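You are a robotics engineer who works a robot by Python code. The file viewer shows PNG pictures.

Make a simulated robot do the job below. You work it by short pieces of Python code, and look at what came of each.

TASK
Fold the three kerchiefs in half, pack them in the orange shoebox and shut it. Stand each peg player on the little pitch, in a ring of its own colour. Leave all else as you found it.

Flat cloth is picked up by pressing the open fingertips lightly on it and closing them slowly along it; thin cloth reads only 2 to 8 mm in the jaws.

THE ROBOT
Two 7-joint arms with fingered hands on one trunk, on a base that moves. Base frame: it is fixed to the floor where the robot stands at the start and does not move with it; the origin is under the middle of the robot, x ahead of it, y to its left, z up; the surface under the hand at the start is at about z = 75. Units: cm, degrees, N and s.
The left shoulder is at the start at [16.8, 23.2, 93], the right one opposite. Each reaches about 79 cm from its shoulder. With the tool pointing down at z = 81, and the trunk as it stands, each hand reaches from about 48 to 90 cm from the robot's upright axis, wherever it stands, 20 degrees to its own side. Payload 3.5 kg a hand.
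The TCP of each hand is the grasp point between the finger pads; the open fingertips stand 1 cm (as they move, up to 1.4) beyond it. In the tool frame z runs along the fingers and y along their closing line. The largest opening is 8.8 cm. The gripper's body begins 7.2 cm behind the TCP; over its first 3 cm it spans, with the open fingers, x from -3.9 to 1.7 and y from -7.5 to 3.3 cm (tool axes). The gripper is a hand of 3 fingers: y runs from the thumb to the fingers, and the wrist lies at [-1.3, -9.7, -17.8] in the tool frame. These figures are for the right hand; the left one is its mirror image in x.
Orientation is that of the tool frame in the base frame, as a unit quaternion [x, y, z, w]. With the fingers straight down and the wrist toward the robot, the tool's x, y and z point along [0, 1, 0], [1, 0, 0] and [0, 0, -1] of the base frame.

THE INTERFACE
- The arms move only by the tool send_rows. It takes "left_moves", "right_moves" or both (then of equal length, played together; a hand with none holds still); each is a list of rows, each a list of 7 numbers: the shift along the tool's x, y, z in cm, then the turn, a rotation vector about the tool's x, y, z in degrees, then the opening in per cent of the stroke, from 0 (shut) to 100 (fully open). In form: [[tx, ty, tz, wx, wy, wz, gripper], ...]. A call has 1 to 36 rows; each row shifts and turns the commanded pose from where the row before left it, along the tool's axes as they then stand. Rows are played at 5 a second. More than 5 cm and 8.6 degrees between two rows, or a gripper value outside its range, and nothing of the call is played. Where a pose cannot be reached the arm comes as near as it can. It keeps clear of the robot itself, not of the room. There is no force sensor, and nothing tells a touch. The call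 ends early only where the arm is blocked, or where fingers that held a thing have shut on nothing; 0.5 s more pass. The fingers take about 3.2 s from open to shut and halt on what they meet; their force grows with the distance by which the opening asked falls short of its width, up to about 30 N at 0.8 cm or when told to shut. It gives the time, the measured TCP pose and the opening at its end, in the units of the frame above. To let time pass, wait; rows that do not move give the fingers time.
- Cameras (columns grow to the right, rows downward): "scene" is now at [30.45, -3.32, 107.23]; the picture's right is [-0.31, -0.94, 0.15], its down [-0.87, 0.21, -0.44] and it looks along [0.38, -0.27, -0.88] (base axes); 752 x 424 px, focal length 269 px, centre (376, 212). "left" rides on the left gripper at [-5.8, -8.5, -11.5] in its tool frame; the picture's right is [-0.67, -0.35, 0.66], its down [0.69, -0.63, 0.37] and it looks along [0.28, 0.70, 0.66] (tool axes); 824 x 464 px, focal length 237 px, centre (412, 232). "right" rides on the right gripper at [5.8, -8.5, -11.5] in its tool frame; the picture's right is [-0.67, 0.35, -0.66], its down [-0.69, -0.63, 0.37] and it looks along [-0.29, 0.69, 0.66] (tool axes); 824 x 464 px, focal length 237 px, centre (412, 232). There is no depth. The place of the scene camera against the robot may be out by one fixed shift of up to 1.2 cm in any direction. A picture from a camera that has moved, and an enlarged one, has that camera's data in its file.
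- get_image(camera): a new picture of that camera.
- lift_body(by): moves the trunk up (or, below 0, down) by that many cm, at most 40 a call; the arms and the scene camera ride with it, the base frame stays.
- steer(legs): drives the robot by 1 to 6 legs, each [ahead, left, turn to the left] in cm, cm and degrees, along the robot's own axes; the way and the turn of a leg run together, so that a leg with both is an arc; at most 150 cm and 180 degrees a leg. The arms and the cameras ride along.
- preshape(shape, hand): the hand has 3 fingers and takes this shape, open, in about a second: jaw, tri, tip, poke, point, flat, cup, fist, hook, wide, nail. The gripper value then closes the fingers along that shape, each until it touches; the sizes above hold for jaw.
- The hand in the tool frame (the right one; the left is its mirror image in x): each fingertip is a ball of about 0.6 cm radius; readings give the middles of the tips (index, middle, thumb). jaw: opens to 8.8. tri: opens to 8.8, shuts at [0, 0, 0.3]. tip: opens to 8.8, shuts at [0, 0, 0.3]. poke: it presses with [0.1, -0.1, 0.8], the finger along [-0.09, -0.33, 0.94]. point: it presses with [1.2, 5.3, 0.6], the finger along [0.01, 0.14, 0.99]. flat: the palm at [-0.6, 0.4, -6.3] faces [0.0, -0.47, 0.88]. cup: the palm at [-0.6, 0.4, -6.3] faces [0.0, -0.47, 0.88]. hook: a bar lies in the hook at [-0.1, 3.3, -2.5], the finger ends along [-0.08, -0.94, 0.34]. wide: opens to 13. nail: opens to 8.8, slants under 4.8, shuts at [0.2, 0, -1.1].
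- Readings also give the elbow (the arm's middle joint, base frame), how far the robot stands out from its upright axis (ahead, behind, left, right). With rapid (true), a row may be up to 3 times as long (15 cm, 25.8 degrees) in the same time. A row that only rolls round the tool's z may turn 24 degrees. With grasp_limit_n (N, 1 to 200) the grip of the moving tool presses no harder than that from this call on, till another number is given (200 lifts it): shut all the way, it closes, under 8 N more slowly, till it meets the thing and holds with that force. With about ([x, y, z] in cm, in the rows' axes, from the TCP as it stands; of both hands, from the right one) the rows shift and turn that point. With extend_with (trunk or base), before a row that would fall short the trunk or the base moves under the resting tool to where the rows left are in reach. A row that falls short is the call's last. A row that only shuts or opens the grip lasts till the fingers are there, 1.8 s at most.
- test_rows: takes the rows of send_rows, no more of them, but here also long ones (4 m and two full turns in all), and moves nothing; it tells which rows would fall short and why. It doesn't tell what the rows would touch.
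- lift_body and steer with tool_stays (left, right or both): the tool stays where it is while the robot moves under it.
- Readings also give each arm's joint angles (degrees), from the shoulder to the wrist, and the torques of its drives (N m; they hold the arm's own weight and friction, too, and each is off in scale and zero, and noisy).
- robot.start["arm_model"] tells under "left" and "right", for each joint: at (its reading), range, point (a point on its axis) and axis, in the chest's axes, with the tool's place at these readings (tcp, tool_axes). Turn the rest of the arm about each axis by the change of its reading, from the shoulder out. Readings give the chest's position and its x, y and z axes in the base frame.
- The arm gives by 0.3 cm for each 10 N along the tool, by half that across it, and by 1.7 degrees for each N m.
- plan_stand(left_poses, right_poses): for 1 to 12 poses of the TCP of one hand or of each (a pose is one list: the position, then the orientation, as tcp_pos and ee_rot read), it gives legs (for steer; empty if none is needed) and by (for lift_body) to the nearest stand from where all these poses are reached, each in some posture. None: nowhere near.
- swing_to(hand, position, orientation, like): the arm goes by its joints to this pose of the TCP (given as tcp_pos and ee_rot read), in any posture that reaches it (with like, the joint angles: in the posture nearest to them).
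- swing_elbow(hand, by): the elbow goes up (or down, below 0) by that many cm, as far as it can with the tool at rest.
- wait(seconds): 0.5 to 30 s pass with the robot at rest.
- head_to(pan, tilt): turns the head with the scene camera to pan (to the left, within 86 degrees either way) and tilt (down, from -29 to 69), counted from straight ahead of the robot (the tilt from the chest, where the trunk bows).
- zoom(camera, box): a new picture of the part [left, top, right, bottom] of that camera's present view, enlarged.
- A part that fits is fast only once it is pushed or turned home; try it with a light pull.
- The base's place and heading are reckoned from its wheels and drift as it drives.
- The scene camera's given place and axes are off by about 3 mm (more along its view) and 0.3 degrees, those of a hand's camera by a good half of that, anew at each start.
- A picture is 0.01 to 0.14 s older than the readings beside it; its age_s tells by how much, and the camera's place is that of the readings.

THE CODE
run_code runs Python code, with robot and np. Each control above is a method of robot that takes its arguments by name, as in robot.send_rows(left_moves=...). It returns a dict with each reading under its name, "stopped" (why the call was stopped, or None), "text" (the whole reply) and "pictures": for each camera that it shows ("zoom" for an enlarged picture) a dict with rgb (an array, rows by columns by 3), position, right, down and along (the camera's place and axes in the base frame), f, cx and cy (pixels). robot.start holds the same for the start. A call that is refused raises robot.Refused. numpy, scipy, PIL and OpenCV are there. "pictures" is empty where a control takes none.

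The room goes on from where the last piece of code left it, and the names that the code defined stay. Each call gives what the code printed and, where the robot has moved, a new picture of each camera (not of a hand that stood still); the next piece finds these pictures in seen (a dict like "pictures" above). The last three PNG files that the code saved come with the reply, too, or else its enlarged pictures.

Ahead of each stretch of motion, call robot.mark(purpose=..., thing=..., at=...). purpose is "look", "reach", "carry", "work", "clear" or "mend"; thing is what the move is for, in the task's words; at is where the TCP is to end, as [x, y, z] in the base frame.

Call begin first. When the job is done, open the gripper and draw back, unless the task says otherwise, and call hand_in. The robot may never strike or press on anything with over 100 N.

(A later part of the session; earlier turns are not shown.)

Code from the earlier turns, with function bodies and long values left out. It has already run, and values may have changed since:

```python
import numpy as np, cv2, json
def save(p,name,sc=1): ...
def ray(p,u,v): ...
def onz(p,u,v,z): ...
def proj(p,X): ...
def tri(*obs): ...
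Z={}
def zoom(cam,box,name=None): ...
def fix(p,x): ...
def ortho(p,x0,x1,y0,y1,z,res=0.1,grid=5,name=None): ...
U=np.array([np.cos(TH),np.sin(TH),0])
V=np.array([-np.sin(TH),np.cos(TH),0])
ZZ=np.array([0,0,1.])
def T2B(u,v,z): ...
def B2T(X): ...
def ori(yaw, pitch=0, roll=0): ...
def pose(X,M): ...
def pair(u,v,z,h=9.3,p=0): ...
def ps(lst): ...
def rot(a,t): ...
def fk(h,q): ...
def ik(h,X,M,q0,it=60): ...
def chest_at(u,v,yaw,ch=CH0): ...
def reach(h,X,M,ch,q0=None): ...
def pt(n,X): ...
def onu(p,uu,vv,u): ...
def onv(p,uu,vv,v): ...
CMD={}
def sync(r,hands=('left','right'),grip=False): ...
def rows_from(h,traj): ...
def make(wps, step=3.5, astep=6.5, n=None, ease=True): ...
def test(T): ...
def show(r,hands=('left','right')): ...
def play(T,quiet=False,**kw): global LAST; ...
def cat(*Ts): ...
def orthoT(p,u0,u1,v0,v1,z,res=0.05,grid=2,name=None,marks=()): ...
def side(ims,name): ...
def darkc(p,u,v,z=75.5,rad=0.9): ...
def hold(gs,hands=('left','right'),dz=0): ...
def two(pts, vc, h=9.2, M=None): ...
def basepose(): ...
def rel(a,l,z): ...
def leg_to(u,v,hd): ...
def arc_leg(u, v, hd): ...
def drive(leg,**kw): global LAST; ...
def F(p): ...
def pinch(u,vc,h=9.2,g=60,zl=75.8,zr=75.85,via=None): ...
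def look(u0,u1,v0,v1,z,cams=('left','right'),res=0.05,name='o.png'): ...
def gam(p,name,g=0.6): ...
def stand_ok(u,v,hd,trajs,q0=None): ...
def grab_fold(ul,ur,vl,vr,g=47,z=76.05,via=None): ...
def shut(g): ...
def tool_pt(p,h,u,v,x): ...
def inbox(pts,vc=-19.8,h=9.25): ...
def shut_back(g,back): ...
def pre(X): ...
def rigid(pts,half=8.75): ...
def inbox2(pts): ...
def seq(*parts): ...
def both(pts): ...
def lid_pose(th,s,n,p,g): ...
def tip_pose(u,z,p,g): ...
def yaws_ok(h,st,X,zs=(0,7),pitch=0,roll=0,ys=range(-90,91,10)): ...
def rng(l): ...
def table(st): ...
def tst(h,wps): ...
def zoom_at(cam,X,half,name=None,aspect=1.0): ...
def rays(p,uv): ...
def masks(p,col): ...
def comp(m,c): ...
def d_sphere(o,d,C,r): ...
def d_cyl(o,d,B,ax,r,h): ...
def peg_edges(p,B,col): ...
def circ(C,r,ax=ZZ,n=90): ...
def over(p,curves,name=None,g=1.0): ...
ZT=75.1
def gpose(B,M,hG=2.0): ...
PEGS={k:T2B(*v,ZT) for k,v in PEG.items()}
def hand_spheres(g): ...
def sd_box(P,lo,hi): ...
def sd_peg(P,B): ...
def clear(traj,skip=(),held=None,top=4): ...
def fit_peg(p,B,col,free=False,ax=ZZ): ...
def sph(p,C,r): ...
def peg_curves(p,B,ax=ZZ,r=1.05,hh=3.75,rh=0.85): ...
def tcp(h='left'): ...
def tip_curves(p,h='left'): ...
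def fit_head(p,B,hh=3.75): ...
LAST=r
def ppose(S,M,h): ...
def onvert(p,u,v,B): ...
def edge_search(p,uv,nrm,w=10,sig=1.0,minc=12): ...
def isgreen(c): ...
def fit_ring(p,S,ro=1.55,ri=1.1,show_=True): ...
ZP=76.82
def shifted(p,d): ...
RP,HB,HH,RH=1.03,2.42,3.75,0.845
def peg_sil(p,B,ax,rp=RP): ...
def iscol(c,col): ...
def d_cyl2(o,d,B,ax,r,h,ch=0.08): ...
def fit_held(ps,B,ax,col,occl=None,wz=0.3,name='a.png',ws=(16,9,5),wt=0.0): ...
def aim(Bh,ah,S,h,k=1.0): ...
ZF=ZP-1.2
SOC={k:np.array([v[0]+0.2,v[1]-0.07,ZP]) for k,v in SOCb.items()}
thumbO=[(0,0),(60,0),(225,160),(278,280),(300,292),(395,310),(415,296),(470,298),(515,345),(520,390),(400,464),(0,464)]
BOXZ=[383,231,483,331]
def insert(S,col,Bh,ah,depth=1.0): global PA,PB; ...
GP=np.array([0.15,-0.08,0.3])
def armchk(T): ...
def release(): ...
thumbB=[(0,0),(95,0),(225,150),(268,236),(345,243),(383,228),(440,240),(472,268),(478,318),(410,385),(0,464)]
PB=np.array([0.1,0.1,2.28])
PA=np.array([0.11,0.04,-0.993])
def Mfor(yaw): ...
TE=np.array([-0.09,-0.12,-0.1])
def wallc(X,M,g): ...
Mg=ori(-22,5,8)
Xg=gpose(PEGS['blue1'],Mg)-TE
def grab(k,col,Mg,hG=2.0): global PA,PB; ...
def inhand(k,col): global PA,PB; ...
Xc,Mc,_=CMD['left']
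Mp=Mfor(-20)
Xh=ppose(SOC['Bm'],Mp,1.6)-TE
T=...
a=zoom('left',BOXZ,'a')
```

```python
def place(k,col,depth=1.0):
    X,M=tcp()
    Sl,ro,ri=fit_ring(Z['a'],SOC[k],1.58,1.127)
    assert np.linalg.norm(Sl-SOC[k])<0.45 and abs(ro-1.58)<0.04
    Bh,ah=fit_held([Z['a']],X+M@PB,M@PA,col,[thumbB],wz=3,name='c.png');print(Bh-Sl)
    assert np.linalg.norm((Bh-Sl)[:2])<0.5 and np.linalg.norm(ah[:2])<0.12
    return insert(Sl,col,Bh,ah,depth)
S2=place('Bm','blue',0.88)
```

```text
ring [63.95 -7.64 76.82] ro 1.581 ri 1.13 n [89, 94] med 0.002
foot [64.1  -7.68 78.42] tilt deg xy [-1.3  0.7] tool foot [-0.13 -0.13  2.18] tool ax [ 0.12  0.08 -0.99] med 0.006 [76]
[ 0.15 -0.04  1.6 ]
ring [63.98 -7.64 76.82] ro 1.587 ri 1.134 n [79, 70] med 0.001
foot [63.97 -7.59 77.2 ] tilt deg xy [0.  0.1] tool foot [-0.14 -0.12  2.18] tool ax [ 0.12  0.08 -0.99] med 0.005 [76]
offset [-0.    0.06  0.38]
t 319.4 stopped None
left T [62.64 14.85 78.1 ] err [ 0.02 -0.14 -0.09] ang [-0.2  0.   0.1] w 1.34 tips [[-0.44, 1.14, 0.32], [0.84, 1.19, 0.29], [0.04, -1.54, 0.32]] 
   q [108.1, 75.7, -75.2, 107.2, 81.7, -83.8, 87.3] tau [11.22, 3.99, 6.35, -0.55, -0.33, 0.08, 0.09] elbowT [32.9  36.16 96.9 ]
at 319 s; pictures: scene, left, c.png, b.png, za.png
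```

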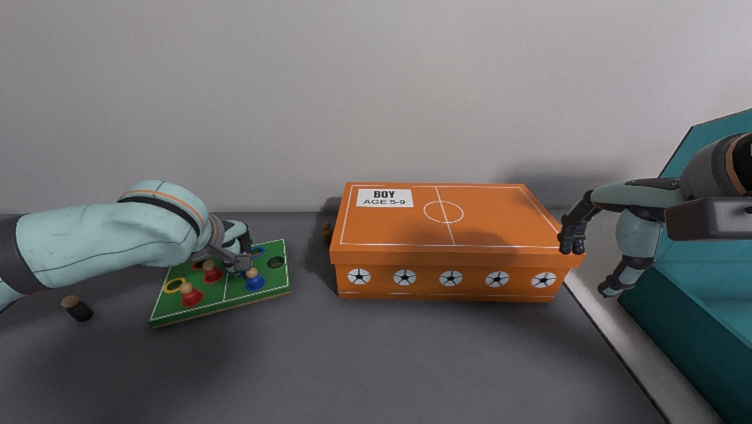

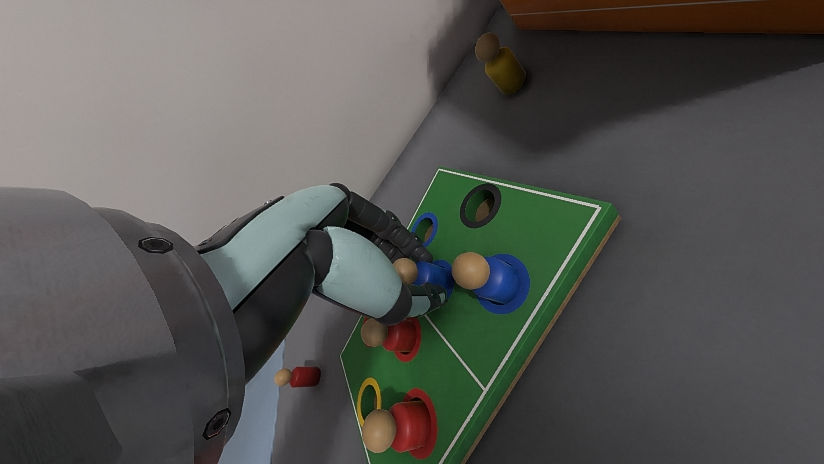

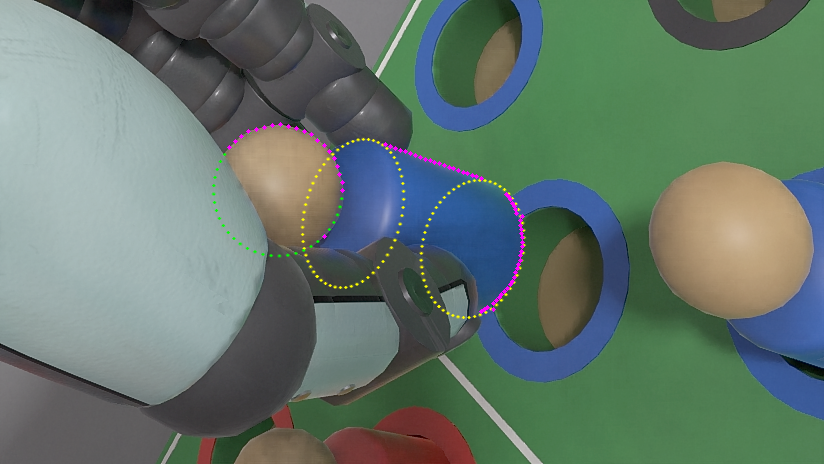

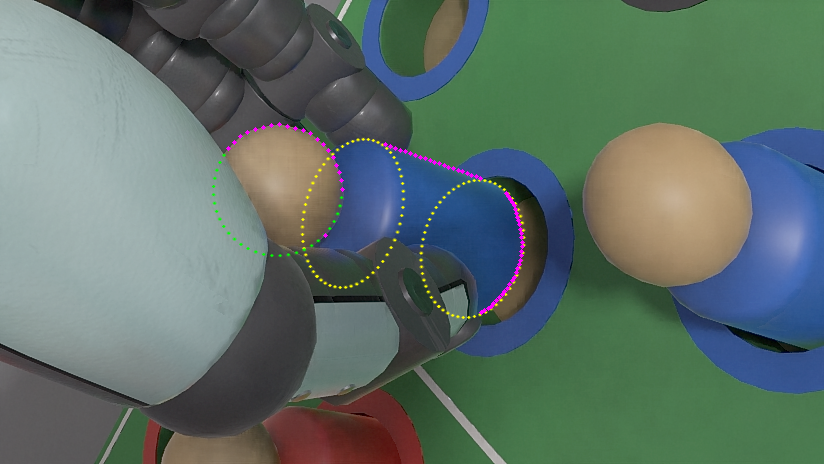

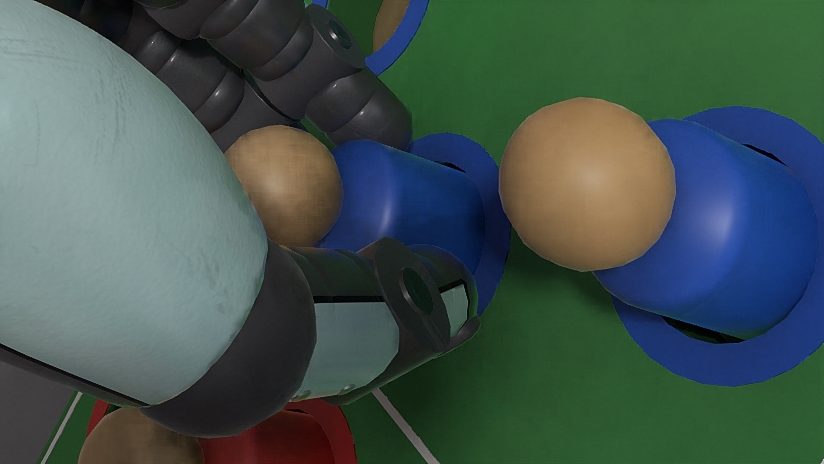

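```python
PEGS['blue1']=np.r_[S2[:2],ZF];SOC['Bm']=S2
y=zoom_at('left',PEGS['yellow']+2*ZZ,45);Z['y1']=y
pl=robot.get_image(camera='left')['pictures']['left']
print('box foot',[B2T(onz(pl,*uv,ZT)) for uv in ((515,28),(800,34))])
try: PEGS['yellow'],_=fit_held([y],PEGS['yellow'],ZZ,'yellow',None,wz=30,wt=30,name='c.png',ws=(40,20,9,5));print(B2T(PEGS['yellow']))
except Exception as e: print(e)
Xc,Mc,_=CMD['left']
robot.mark(purpose='clear',thing='blue peg player',at=list(map(float,Xc+4.5*ZZ)))
Xc,Mc=release()
GP=np.array([0.15,0.0,0.3])
Mg=ori(-20,2,8);Xg=gpose(PEGS['red1'],Mg)-TE
T=make({'left':[(Xc+2.0*ZZ,Mc,38),(Xc+5.0*ZZ+0.3*V,Mc,38),(T2B(65,28,84),Mg,39),(Xg+4.0*ZZ,Mg,40)]},step=3.3)
clear(T['left'],top=4);armchk(T)
robot.mark(purpose='reach',thing='red peg player',at=list(map(float,Xg)))
play(T)
a=zoom_at('left',PEGS['red1']+2.5*ZZ,55,'a');PEGS['red1']=fit_head(a,PEGS['red1'])
```

```text
box foot [array([77.95, -3.37, 75.1 ]), array([60.07, -2.73, 75.1 ])]
foot [ 68.39 -24.07  75.1 ] tilt deg xy [ 0. -0.] tool foot [-14.12   9.49   2.11] tool ax [ 0.12  0.08 -0.99] med 0.011 [92]
[72.5   1.15 75.1 ]
[('blue1', (0.78, 0, 'thumb')), ('pitch', (1.34, 0, 'thumb')), ('red1', (1.77, 10, 'thumb')), ('blue2', (1.82, 0, 'thumb'))]
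purple (np.float64(14.0), 10, array([28., 40., 97.])) zmin 92.4 q end [102.  87. -70.  76.  98. -67.  36.] elbow end [28. 40. 97.] max dq [3. 3. 1. 5. 4. 4. 8.] e 0.02
t 324.1 stopped None
left T [67.   36.77 81.4 ] err [-0.03 -0.13 -0.08] ang [-0.1 -0.   0.1] w 3.33 tips [[-0.47, 2.27, 0.47], [0.89, 2.35, 0.41], [0.06, -2.4, 0.34]] 
   q [101.6, 87.5, -68.9, 77.5, 98.1, -67.3, 36.6] tau [10.6, 5.42, 5.97, -0.75, -0.16, 0.28, 0.09] elbowT [27.8  40.14 97.3 ]
head fit [66.9  37.03 75.1 ] base [75.59 11.52 75.1 ] r 0.839 res 0.01
at 324 s; pictures: scene, left, c.png, za.png
```

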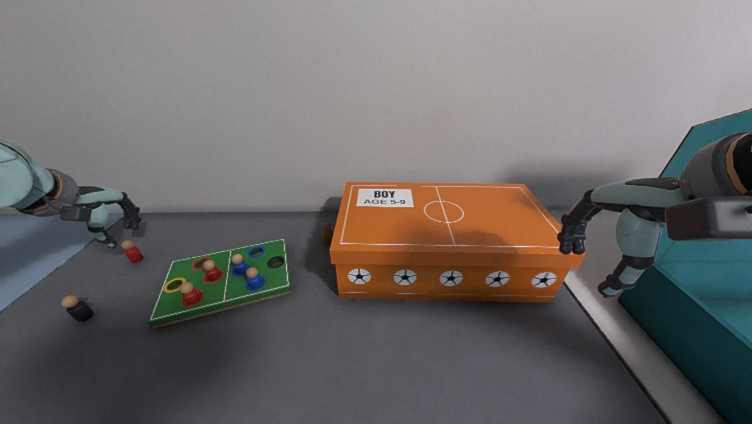

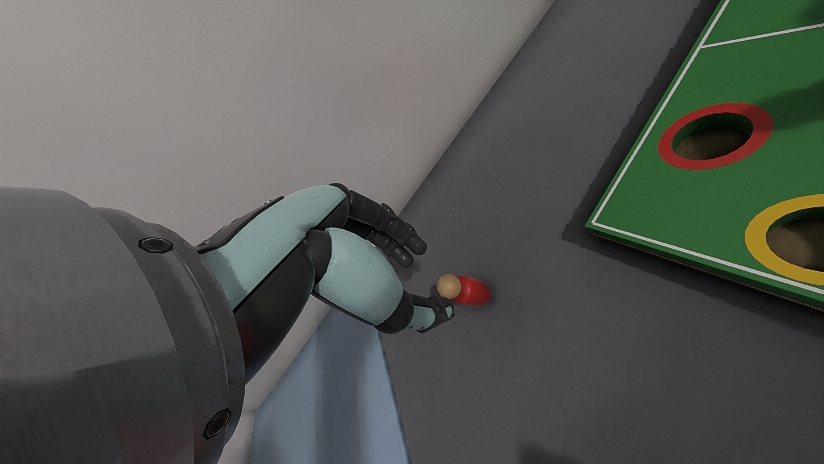

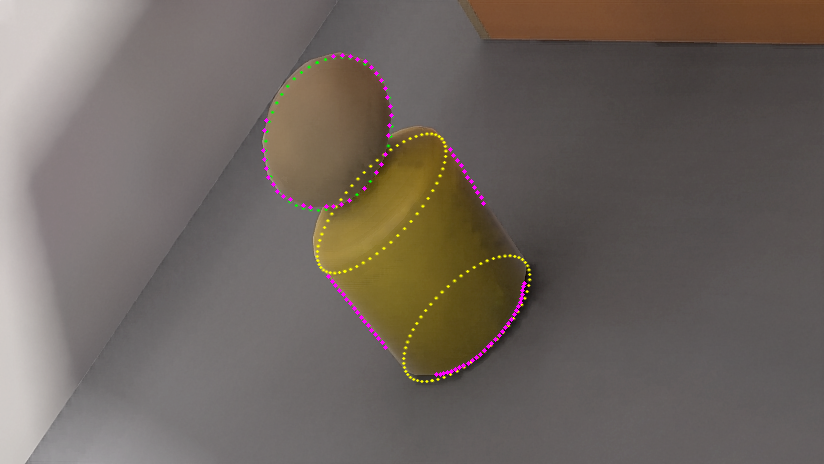

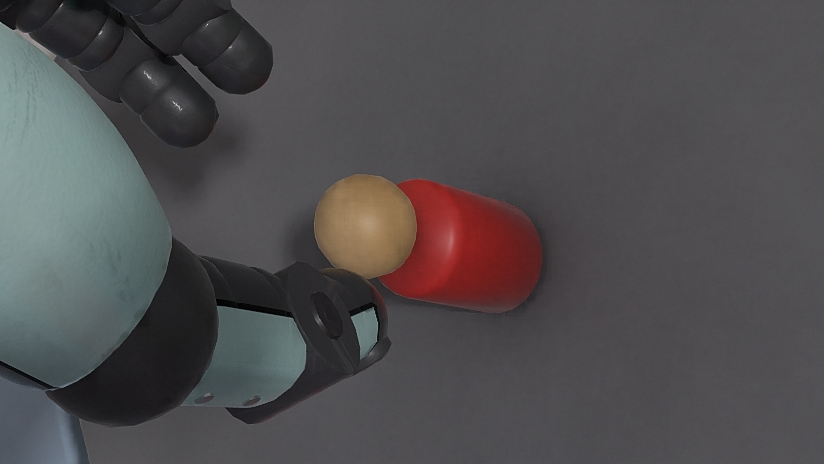

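```python
SOC['Rf']=np.array([68.1,-1.0,ZP])
grab('red1','red',Mg)
assert 0.8<LAST['left_grip_width']<2.3
inhand('red1','red');assert abs(PA[0]-0.12)<0.08 and abs(PA[1]-0.05)<0.08
Xc,Mc,_=CMD['left'];Mp=Mfor(-35);Xh=ppose(SOC['Rf'],Mp,1.6)-TE
T=make({'left':[(Xc+3*ZZ-0.2*V,Mc,0),(T2B(66,31,83),Mfor(-26),0),(Xh+1.3*ZZ+0.8*V,Mp,0),(Xh,Mp,0)]},step=3.3)
clear(T['left'],skip=['red1'],held=PB+PA,top=5);armchk(T)
clear([(ppose(SOC['Rf'],Mp,-1),Mp,g) for g in (0,38)],skip=['red1'])
robot.mark(purpose='carry',thing='red peg player',at=list(map(float,ppose(SOC['Rf'],Mp,-1))))
play(T)
a=zoom('left',BOXZ,'a')
```

```text
[('red1', (0.72, 4, 'thumb')), ('black', (6.38, 4, 'body')), ('pitch', (7.32, 4, 'thumb'))]
foot [75.62 11.53 75.1 ] tilt deg xy [-0. -0.] tool foot [-0.13 -0.03  2.24] tool ax [ 0.14  0.04 -0.99] med 0.007 [95]
shift [0.03 0.01 0.  ]
corr [ 0.04 -0.03  0.  ]
t 326.9 stopped None
left T [66.87 36.87 77.34] err [-0.03 -0.09 -0.11] ang [-0.1 -0.   0.1] w 1.36 tips [[-0.52, 1.33, 0.25], [0.99, 1.27, 0.29], [-0.01, -1.4, 0.24]] 
   q [98.8, 87.6, -72.5, 79.1, 94.5, -60.1, 37.3] tau [10.18, 6.86, 6.2, -0.87, -0.14, 0.35, 0.08] elbowT [27.7  40.42 96.4 ]
[-0.13 -0.03  2.24] [ 0.14  0.04 -0.99]
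foot [75.78 11.53 75.12] tilt deg xy [-0.4 -0.8] tool foot [-0.08  0.12  2.24] tool ax [ 0.12  0.03 -0.99] med 0.006 [76]
[('pitch', (1.6, 7, 'peg')), ('red2', (2.75, 7, 'peg')), ('red3', (4.64, 7, 'thumb')), ('blue1', (5.92, 7, 'peg')), ('black', (7.32, 0, 'body'))]
purple (np.float64(13.9), 0, array([28., 40., 96.])) zmin 92.3 q end [105.  85. -71.  96.  95. -67.  45.] elbow end [29. 39. 97.] max dq [2. 1. 1. 5. 2. 3. 3.] e 0.02
[('pitch', (0.2, 1, 'thumb')), ('red2', (2.16, 0, 'thumb')), ('red3', (3.14, 1, 'thumb2')), ('blue1', (5.48, 0, 'finger'))]
t 329.5 stopped None
left T [64.06 22.63 80.63] err [-0.03 -0.07 -0.06] ang [-0.3 -0.   0.2] w 1.33 tips [[-0.52, 1.33, 0.25], [0.99, 1.27, 0.29], [-0.01, -1.4, 0.24]] 
   q [104.4, 85.4, -70.3, 97.4, 94.9, -67.6, 45.9] tau [10.18, 5.45, 6.34, -1.12, -0.12, 0.31, 0.03] elbowT [28.84 39.35 97.6 ]
at 330 s; pictures: scene, left, a.png, b.png, za.png
```

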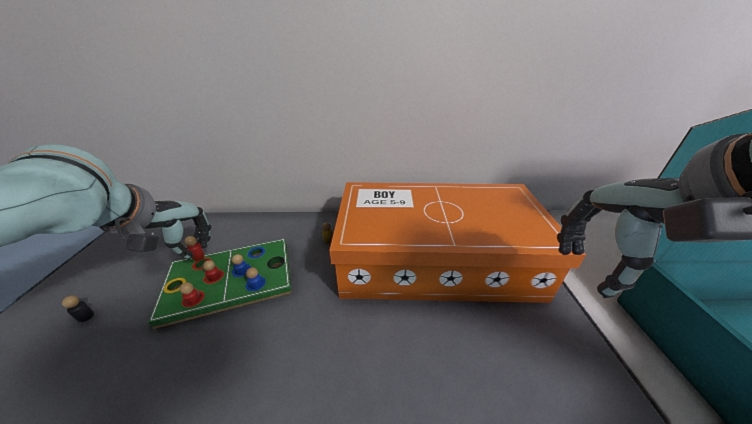

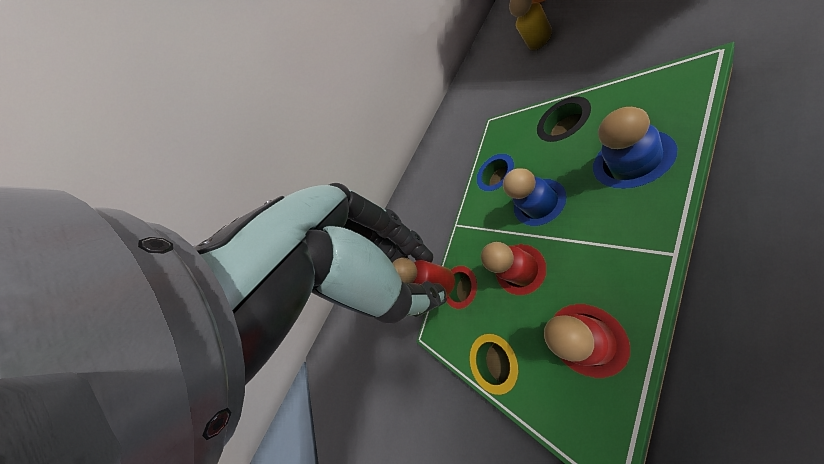

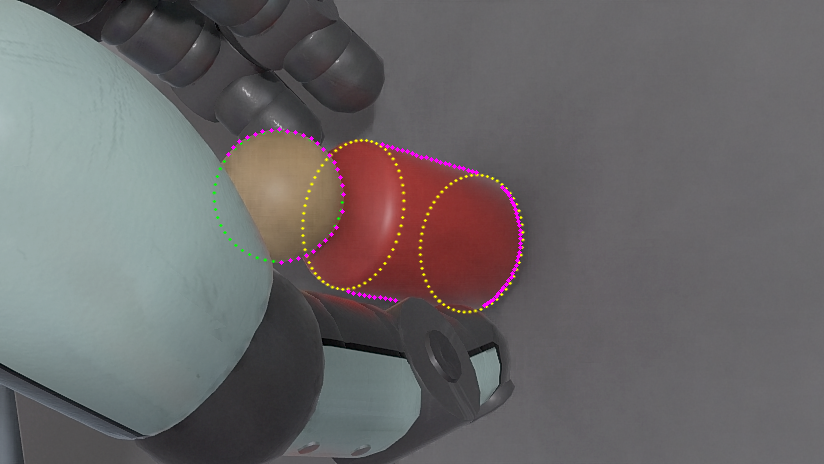

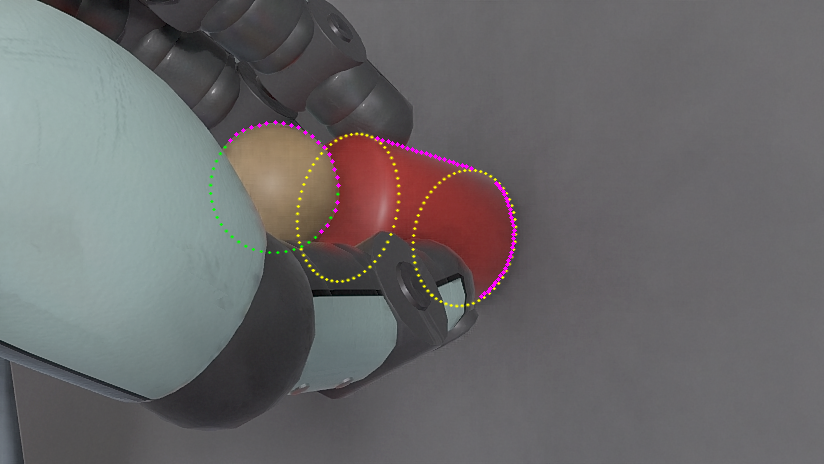

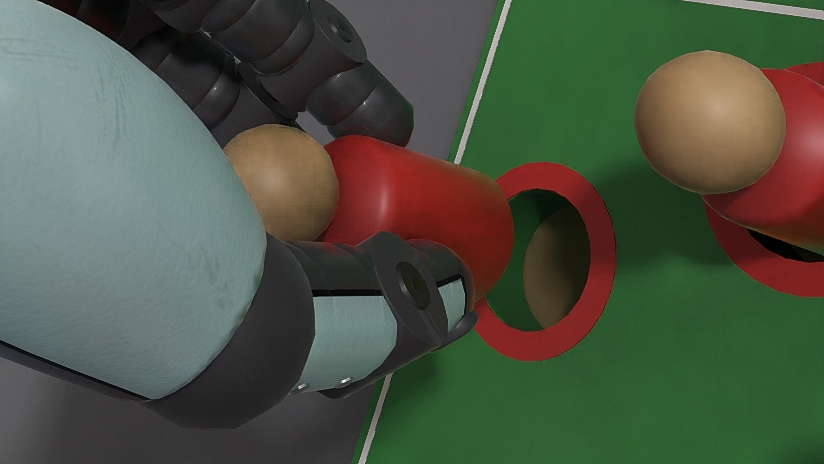

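```python
SOC['Y'],_,_=fit_ring(zoom_at('left',SOC['Y'],48),SOC['Y'],1.58,1.127)
S2=place('Rf','red',0.97)
```

```text
ring [64.18  2.61 76.82] ro 1.582 ri 1.131 n [117, 119] med 0.004
ring [68.1  -0.93 76.82] ro 1.581 ri 1.129 n [86, 89] med 0.001
foot [68.16 -0.97 78.46] tilt deg xy [-0.2  0.3] tool foot [-0.1   0.09  2.18] tool ax [ 0.12  0.03 -0.99] med 0.006 [77]
[ 0.05 -0.04  1.64]
ring [68.1  -0.93 76.82] ro 1.581 ri 1.127 n [76, 76] med 0.001
foot [68.17 -0.89 77.12] tilt deg xy [ 0.1 -0.2] tool foot [-0.12  0.09  2.17] tool ax [ 0.12  0.03 -0.99] med 0.006 [74]
offset [0.07 0.04 0.3 ]
t 331.6 stopped None
left T [64.01 22.6  78.04] err [ 0.02 -0.08 -0.09] ang [-0.1  0.1  0.3] w 1.33 tips [[-0.52, 1.33, 0.25], [0.99, 1.27, 0.29], [-0.01, -1.4, 0.24]] 
   q [101.7, 84.6, -70.9, 97.9, 91.5, -65.1, 46.7] tau [10.36, 5.06, 6.48, -0.84, -0.16, 0.28, 0.04] elbowT [29.03 39.42 96.7 ]
at 332 s; pictures: scene, left, c.png, b.png, za.png
```

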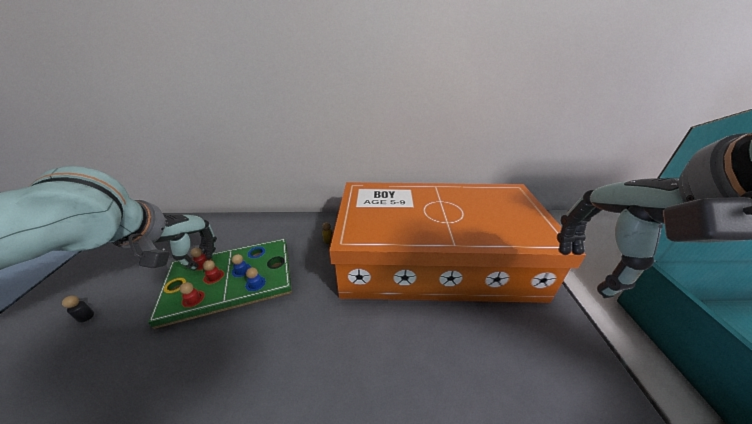

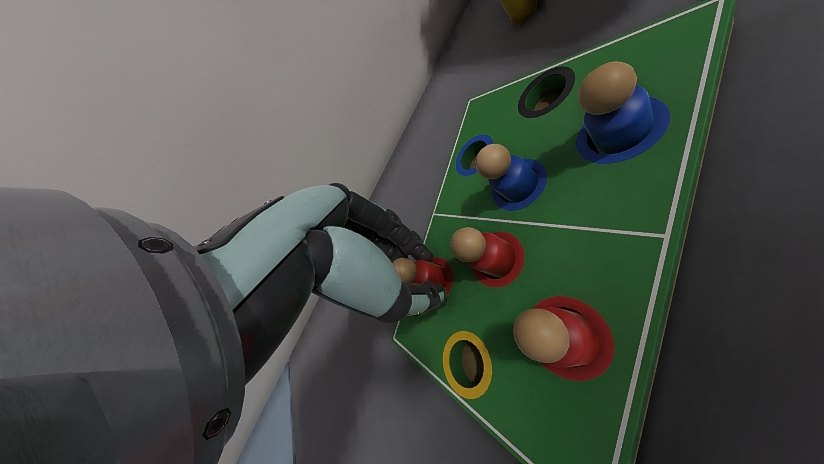

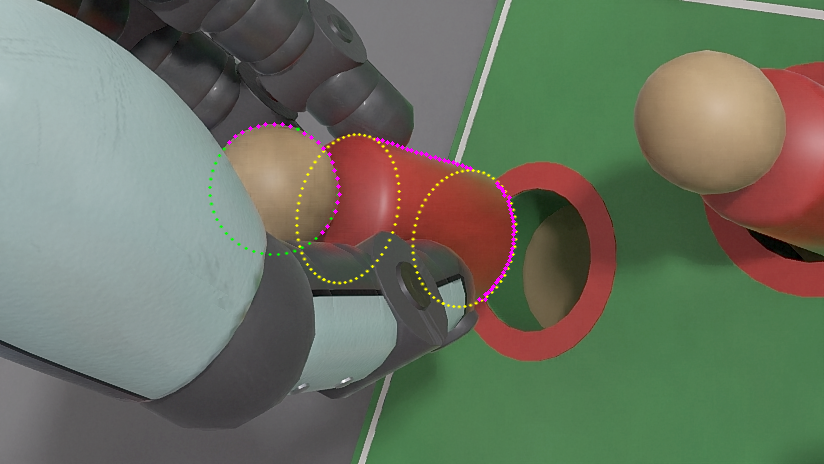

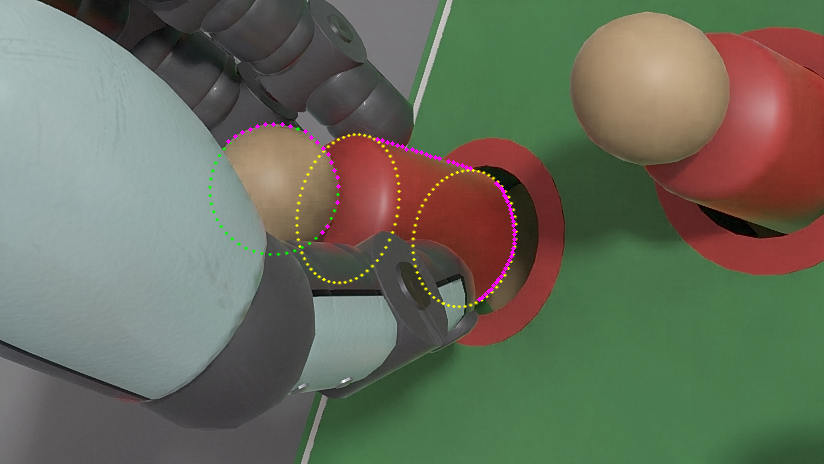

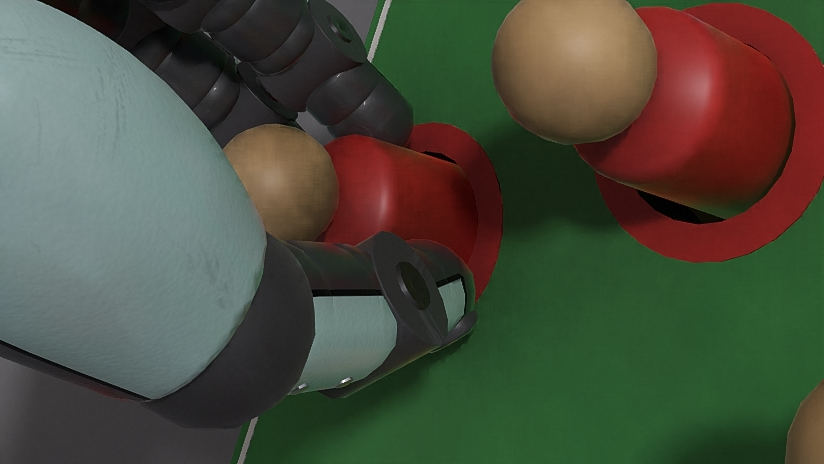

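```python
PEGS['red1']=np.r_[S2[:2],ZF];SOC['Rf']=S2
for yaw in (-22,-15,-8,0):
    for ro_ in (8,3,0):
        M=ori(yaw,1,ro_);X=gpose(SOC['K']-1.0*ZZ,M);print(yaw,ro_,end=' ');clear([(X,M,38),(X+2*ZZ,M,38)],top=3)
```

```text
-22 8 [('pitch', (0.34, 0, 'thumb')), ('blue2', (1.35, 0, 'thumb')), ('lid', (2.47, 0, 'cam'))]
-22 3 [('pitch', (0.35, 0, 'thumb')), ('blue2', (1.19, 0, 'thumb')), ('lid', (3.61, 0, 'cam'))]
-22 0 [('pitch', (0.36, 0, 'thumb')), ('blue2', (1.1, 0, 'thumb')), ('blue1', (3.95, 0, 'thumb'))]
-15 8 [('pitch', (0.34, 0, 'thumb')), ('lid', (1.28, 0, 'cam')), ('blue2', (1.72, 0, 'thumb'))]
-15 3 [('pitch', (0.35, 0, 'thumb')), ('blue2', (1.54, 0, 'thumb')), ('lid', (2.48, 0, 'cam'))]
-15 0 [('pitch', (0.36, 0, 'thumb')), ('blue2', (1.43, 0, 'thumb')), ('lid', (3.2, 0, 'cam'))]
-8 8 [('pitch', (0.34, 0, 'thumb')), ('lid', (0.45, 0, 'cam')), ('box', (1.35, 0, 'cam'))]
-8 3 [('pitch', (0.35, 0, 'thumb')), ('lid', (1.61, 0, 'cam')), ('blue2', (1.92, 0, 'thumb'))]
-8 0 [('pitch', (0.36, 0, 'thumb')), ('blue2', (1.8, 0, 'thumb')), ('lid', (2.3, 0, 'cam'))]
0 8 [('lid', (-0.03, 0, 'cam')), ('pitch', (0.34, 0, 'thumb')), ('box', (0.72, 0, 'cam'))]
0 3 [('pitch', (0.35, 0, 'thumb')), ('lid', (1.0, 0, 'cam')), ('box', (1.8, 0, 'cam'))]
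0 0 [('pitch', (0.36, 0, 'thumb')), ('lid', (1.63, 0, 'cam')), ('blue2', (2.25, 0, 'thumb'))]
at 332 s; pictures: none, as the robot has not moved
```

```python
Xc,Mc,_=CMD['left']
robot.mark(purpose='clear',thing='red peg player',at=list(map(float,Xc+4.5*ZZ)))
Xc,Mc=release()
Mg=ori(-18,1,4);Xg=gpose(PEGS['black'],Mg)-TE
T=make({'left':[(Xc+2.0*ZZ,Mc,38),(Xc+5.0*ZZ+0.3*V,Mc,38),(T2B(58.5,31,83.8),ori(-25,1,5),39),(Xg+4.0*ZZ,Mg,40)]},step=3.3)
clear(T['left'],top=4);armchk(T)
robot.mark(purpose='reach',thing='black peg player',at=list(map(float,Xg)))
play(T)
a=zoom_at('left',PEGS['black']+2.5*ZZ,55,'a');PEGS['black']=fit_head(a,PEGS['black'])
```

```text
[('red1', (0.69, 0, 'finger')), ('pitch', (1.4, 0, 'thumb')), ('black', (1.8, 8, 'thumb')), ('red2', (2.52, 0, 'thumb'))]
purple (np.float64(15.0), 8, array([ 17.,  44., 101.])) zmin 92.3 q end [ 99. 110. -72. 108. 100. -62.  48.] elbow end [ 17.  44. 101.] max dq [3. 6. 1. 3. 4. 3. 2.] e 0.02
t 335.4 stopped None
left T [54.52 36.01 81.33] err [-0.03 -0.03 -0.16] ang [-0.3  0.4  0.2] w 3.3 tips [[-0.47, 2.36, 0.28], [1.01, 2.37, 0.4], [-0.07, -2.36, 0.33]] 
   q [96.6, 111.3, -69.9, 108.3, 100.6, -61.8, 48.1] tau [6.38, 5.03, 6.23, -1.59, -0.1, 0.22, 0.11] elbowT [ 16.58  43.66 101.  ]
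head fit [54.63 36.11 75.1 ] base [63.77 14.91 75.1 ] r 0.852 res 0.005
at 335 s; pictures: scene, left, za.png
```

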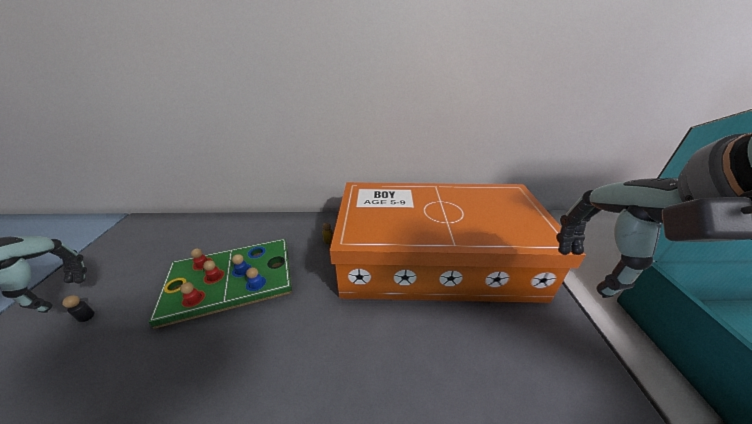

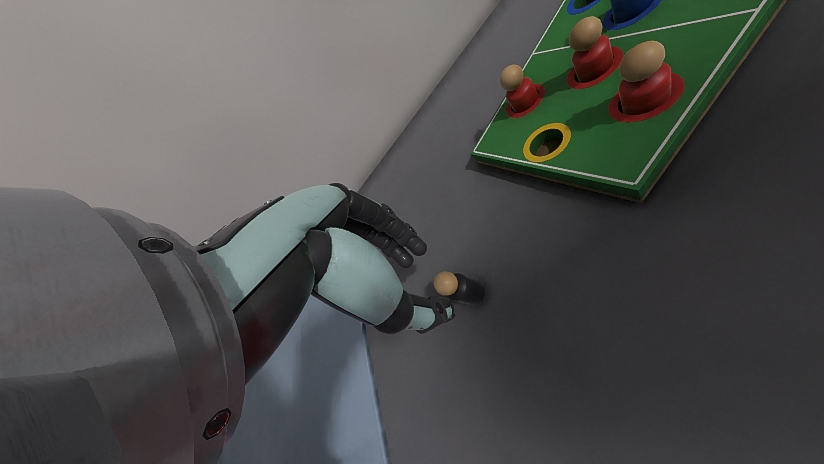

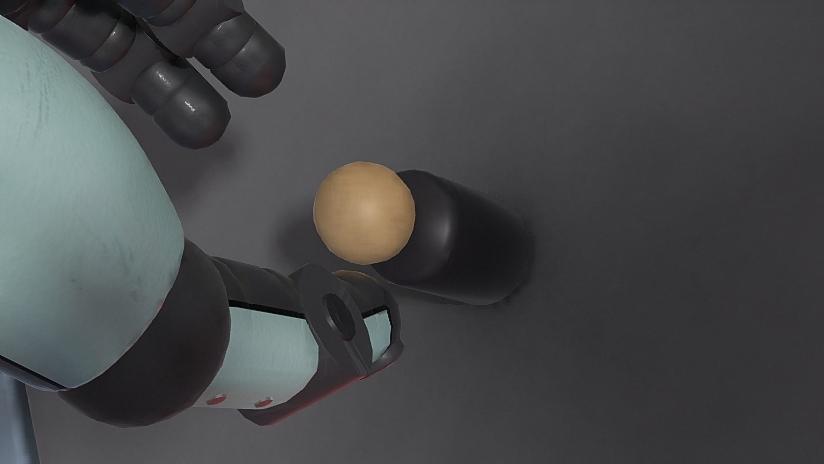

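```python
grab('black','black',Mg)
inhand('black','black')
```

```text
[('black', (0.68, 4, 'thumb')), ('pitch', (7.49, 4, 'finger')), ('red1', (11.64, 4, 'finger'))]
foot [63.67 14.92 75.1 ] tilt deg xy [ 2.9 -0. ] tool foot [ 0.01 -0.1   2.33] tool ax [ 0.08  0.06 -0.99] med 0.007 [68]
shift [-0.1   0.01  0.  ]
corr [-0.08  0.01  0.  ]
t 337.9 stopped None
left T [54.62 35.93 77.42] err [-0.05 -0.03 -0.13] ang [-0.3  0.4  0.2] w 1.41 tips [[-0.53, 1.26, 0.28], [0.92, 1.33, 0.43], [0.03, -1.38, 0.19]] 
   q [92.3, 110.1, -72.1, 109.4, 93.6, -54.9, 50.2] tau [5.95, 6.81, 6.16, -1.32, -0.15, 0.3, 0.06] elbowT [ 17.08  43.74 100.4 ]
[ 0.01 -0.1   2.32] [ 0.06  0.01 -1.  ]
foot [63.87 14.92 75.11] tilt deg xy [ 1.8 -0.6] tool foot [0.07 0.09 2.32] tool ax [ 0.06  0.05 -1.  ] med 0.007 [62]
at 338 s; pictures: scene, left, a.png, b.png
```

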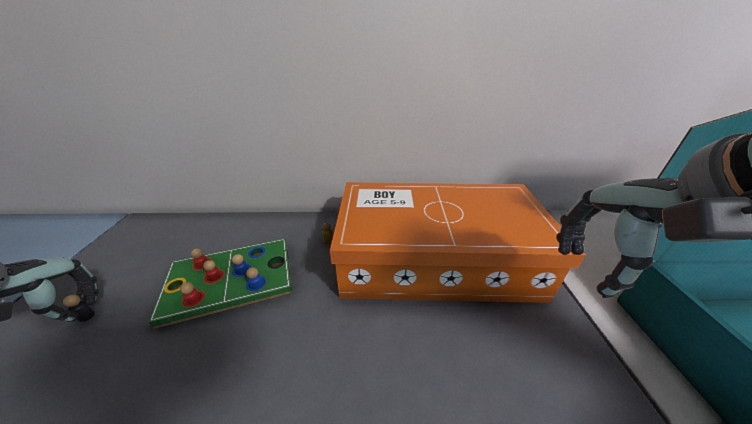

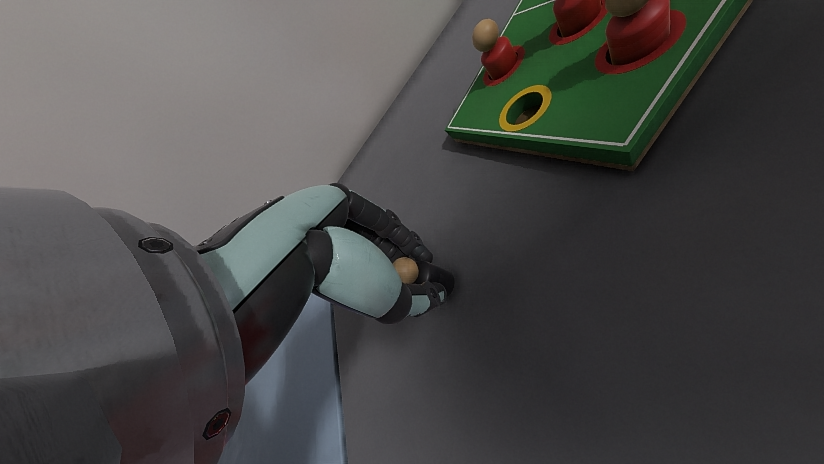

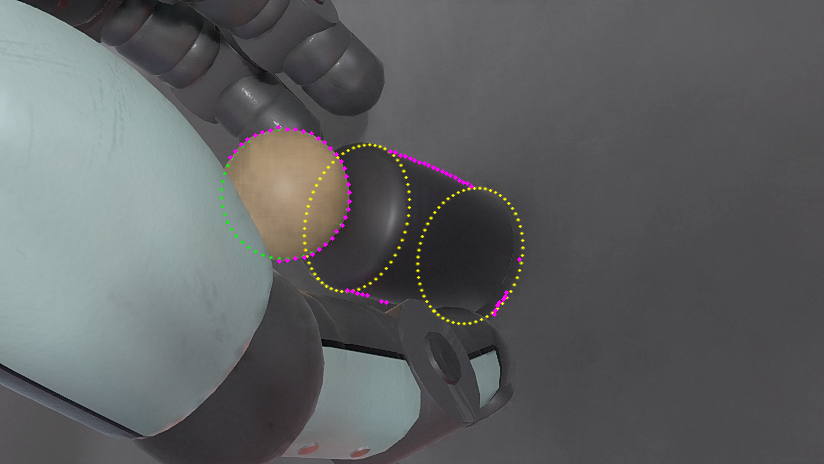

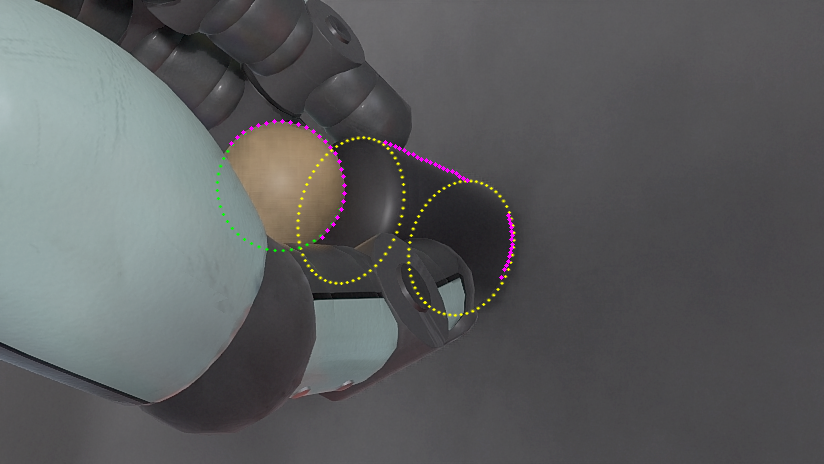

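```python
PA=np.array([0.055,0.035,-0.998])
Xc,Mc,_=CMD['left'];Mp=Mfor(-20);Xh=ppose(SOC['K'],Mp,1.7)-TE
T=make({'left':[(Xc+3*ZZ-0.2*V,Mc,0),(T2B(56.5,30,84.2),Mc,0),(T2B(62.8,14.5,84.6),Mp,0),(Xh+1.9*ZZ+0.4*V,Mp,0),(Xh,Mp,0)]},step=3.3)
def dense(t,k=4):
    out=[]
    for a,b in zip([tuple(CMD['left'])]+t[:-1],t): out+=[(a[0]+(b[0]-a[0])*(i+1)/k,b[1],b[2]) for i in range(k)]
    return out
clear(dense(T['left']),skip=['black'],held=PB+PA,top=5);armchk(T)
robot.mark(purpose='carry',thing='black peg player',at=list(map(float,ppose(SOC['K'],Mp,-1))))
play(T)
a=zoom('left',BOXZ,'a')
X,M=tcp()
Sl,ro,ri=fit_ring(Z['a'],SOC['K'],1.58,1.127)
Bh,ah=fit_held([Z['a']],X+M@PB,M@PA,'black',[thumbB],wz=3,name='c.png');print(Bh-Sl)
```

```text
[('pitch', (1.7, 51, 'peg')), ('blue1', (1.99, 37, 'peg')), ('red2', (2.01, 32, 'peg')), ('blue2', (2.54, 51, 'thumb')), ('red3', (3.46, 28, 'peg'))]
purple (np.float64(15.0), 0, array([ 17.,  44., 100.])) zmin 92.2 q end [110.  65. -70.  97.  88. -90.  87.] elbow end [36. 32. 96.] max dq [3. 6. 2. 3. 3. 7. 7.] e 0.02
t 340.9 stopped None
left T [64.48  9.32 80.82] err [-0.03 -0.1  -0.05] ang [-0.3  0.   0.2] w 1.39 tips [[-0.53, 1.26, 0.28], [0.92, 1.33, 0.43], [0.03, -1.38, 0.19]] 
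   q [112.5, 66.8, -72.7, 98.8, 89.2, -88.7, 88.2] tau [12.14, 4.46, 6.57, -0.66, -0.37, 0.2, 0.04] elbowT [36.12 32.34 97.2 ]
ring [ 63.81 -13.44  76.82] ro 1.581 ri 1.128 n [79, 85] med 0.003
foot [ 63.91 -13.55  78.57] tilt deg xy [0.5 0.9] tool foot [0.03 0.08 2.26] tool ax [ 0.07  0.04 -1.  ] med 0.006 [79]
[ 0.1  -0.11  1.75]
at 341 s; pictures: scene, left, za.png, c.png
```

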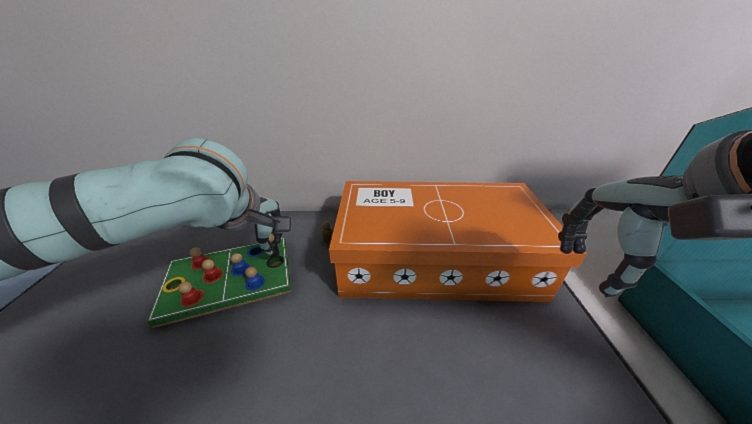

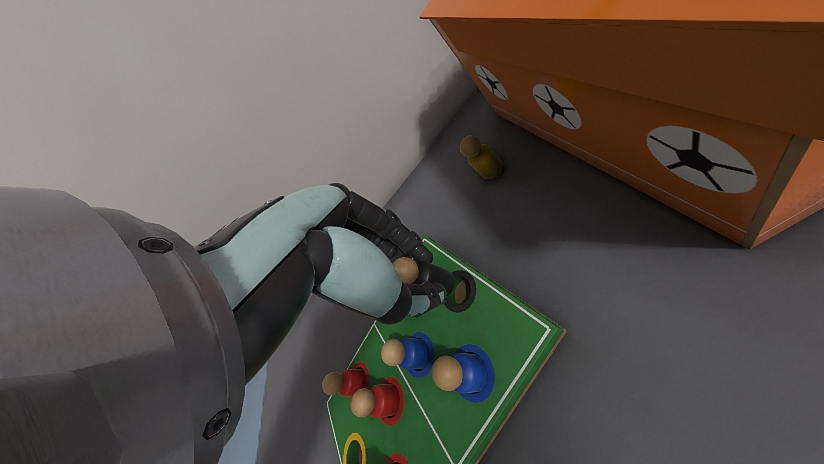

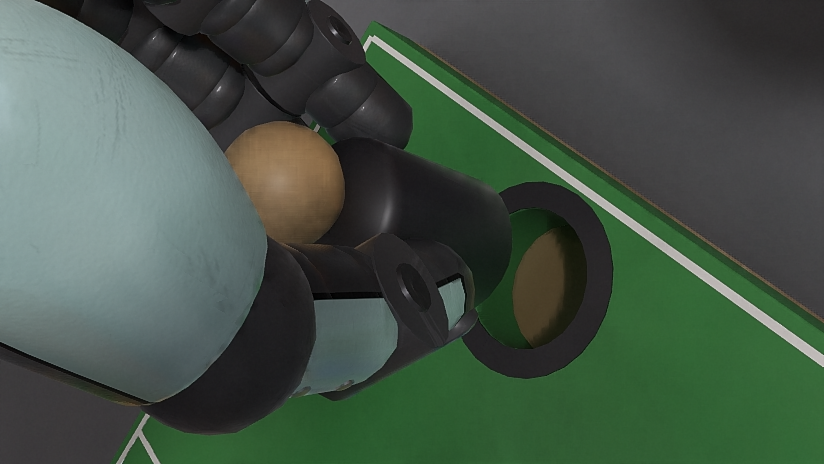

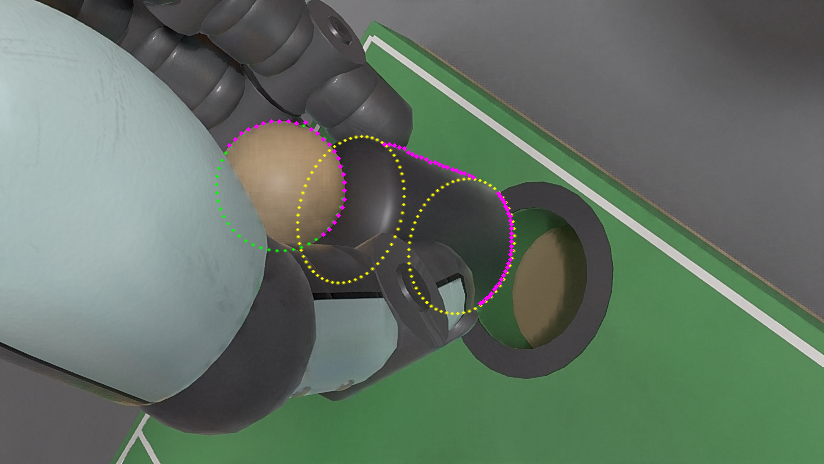

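```python
pl1=robot.get_image(camera='left')['pictures']['left']
S2=insert(Sl,'black',Bh,ah,1.0)
pl2=robot.get_image(camera='left')['pictures']['left']
```

```text
ring [ 63.82 -13.45  76.82] ro 1.582 ri 1.128 n [69, 63] med 0.002
foot [ 63.85 -13.41  77.17] tilt deg xy [ 0.1 -0.5] tool foot [0.04 0.07 2.26] tool ax [ 0.06  0.04 -1.  ] med 0.005 [73]
offset [0.03 0.04 0.35]
t 343.1 stopped None
left T [64.38  9.33 78.06] err [ 0.02 -0.1  -0.06] ang [-0.   0.2  0.2] w 1.37 tips [[-0.53, 1.26, 0.28], [0.94, 1.14, 0.44], [-0.07, -1.43, 0.19]] 
   q [109.9, 65.8, -73.8, 99.6, 85.3, -87.6, 89.6] tau [12.13, 3.61, 6.2, -0.81, -0.28, 0.14, 0.09] elbowT [36.35 32.32 96.  ]
at 343 s; pictures: scene, left, b.png, za.png
```

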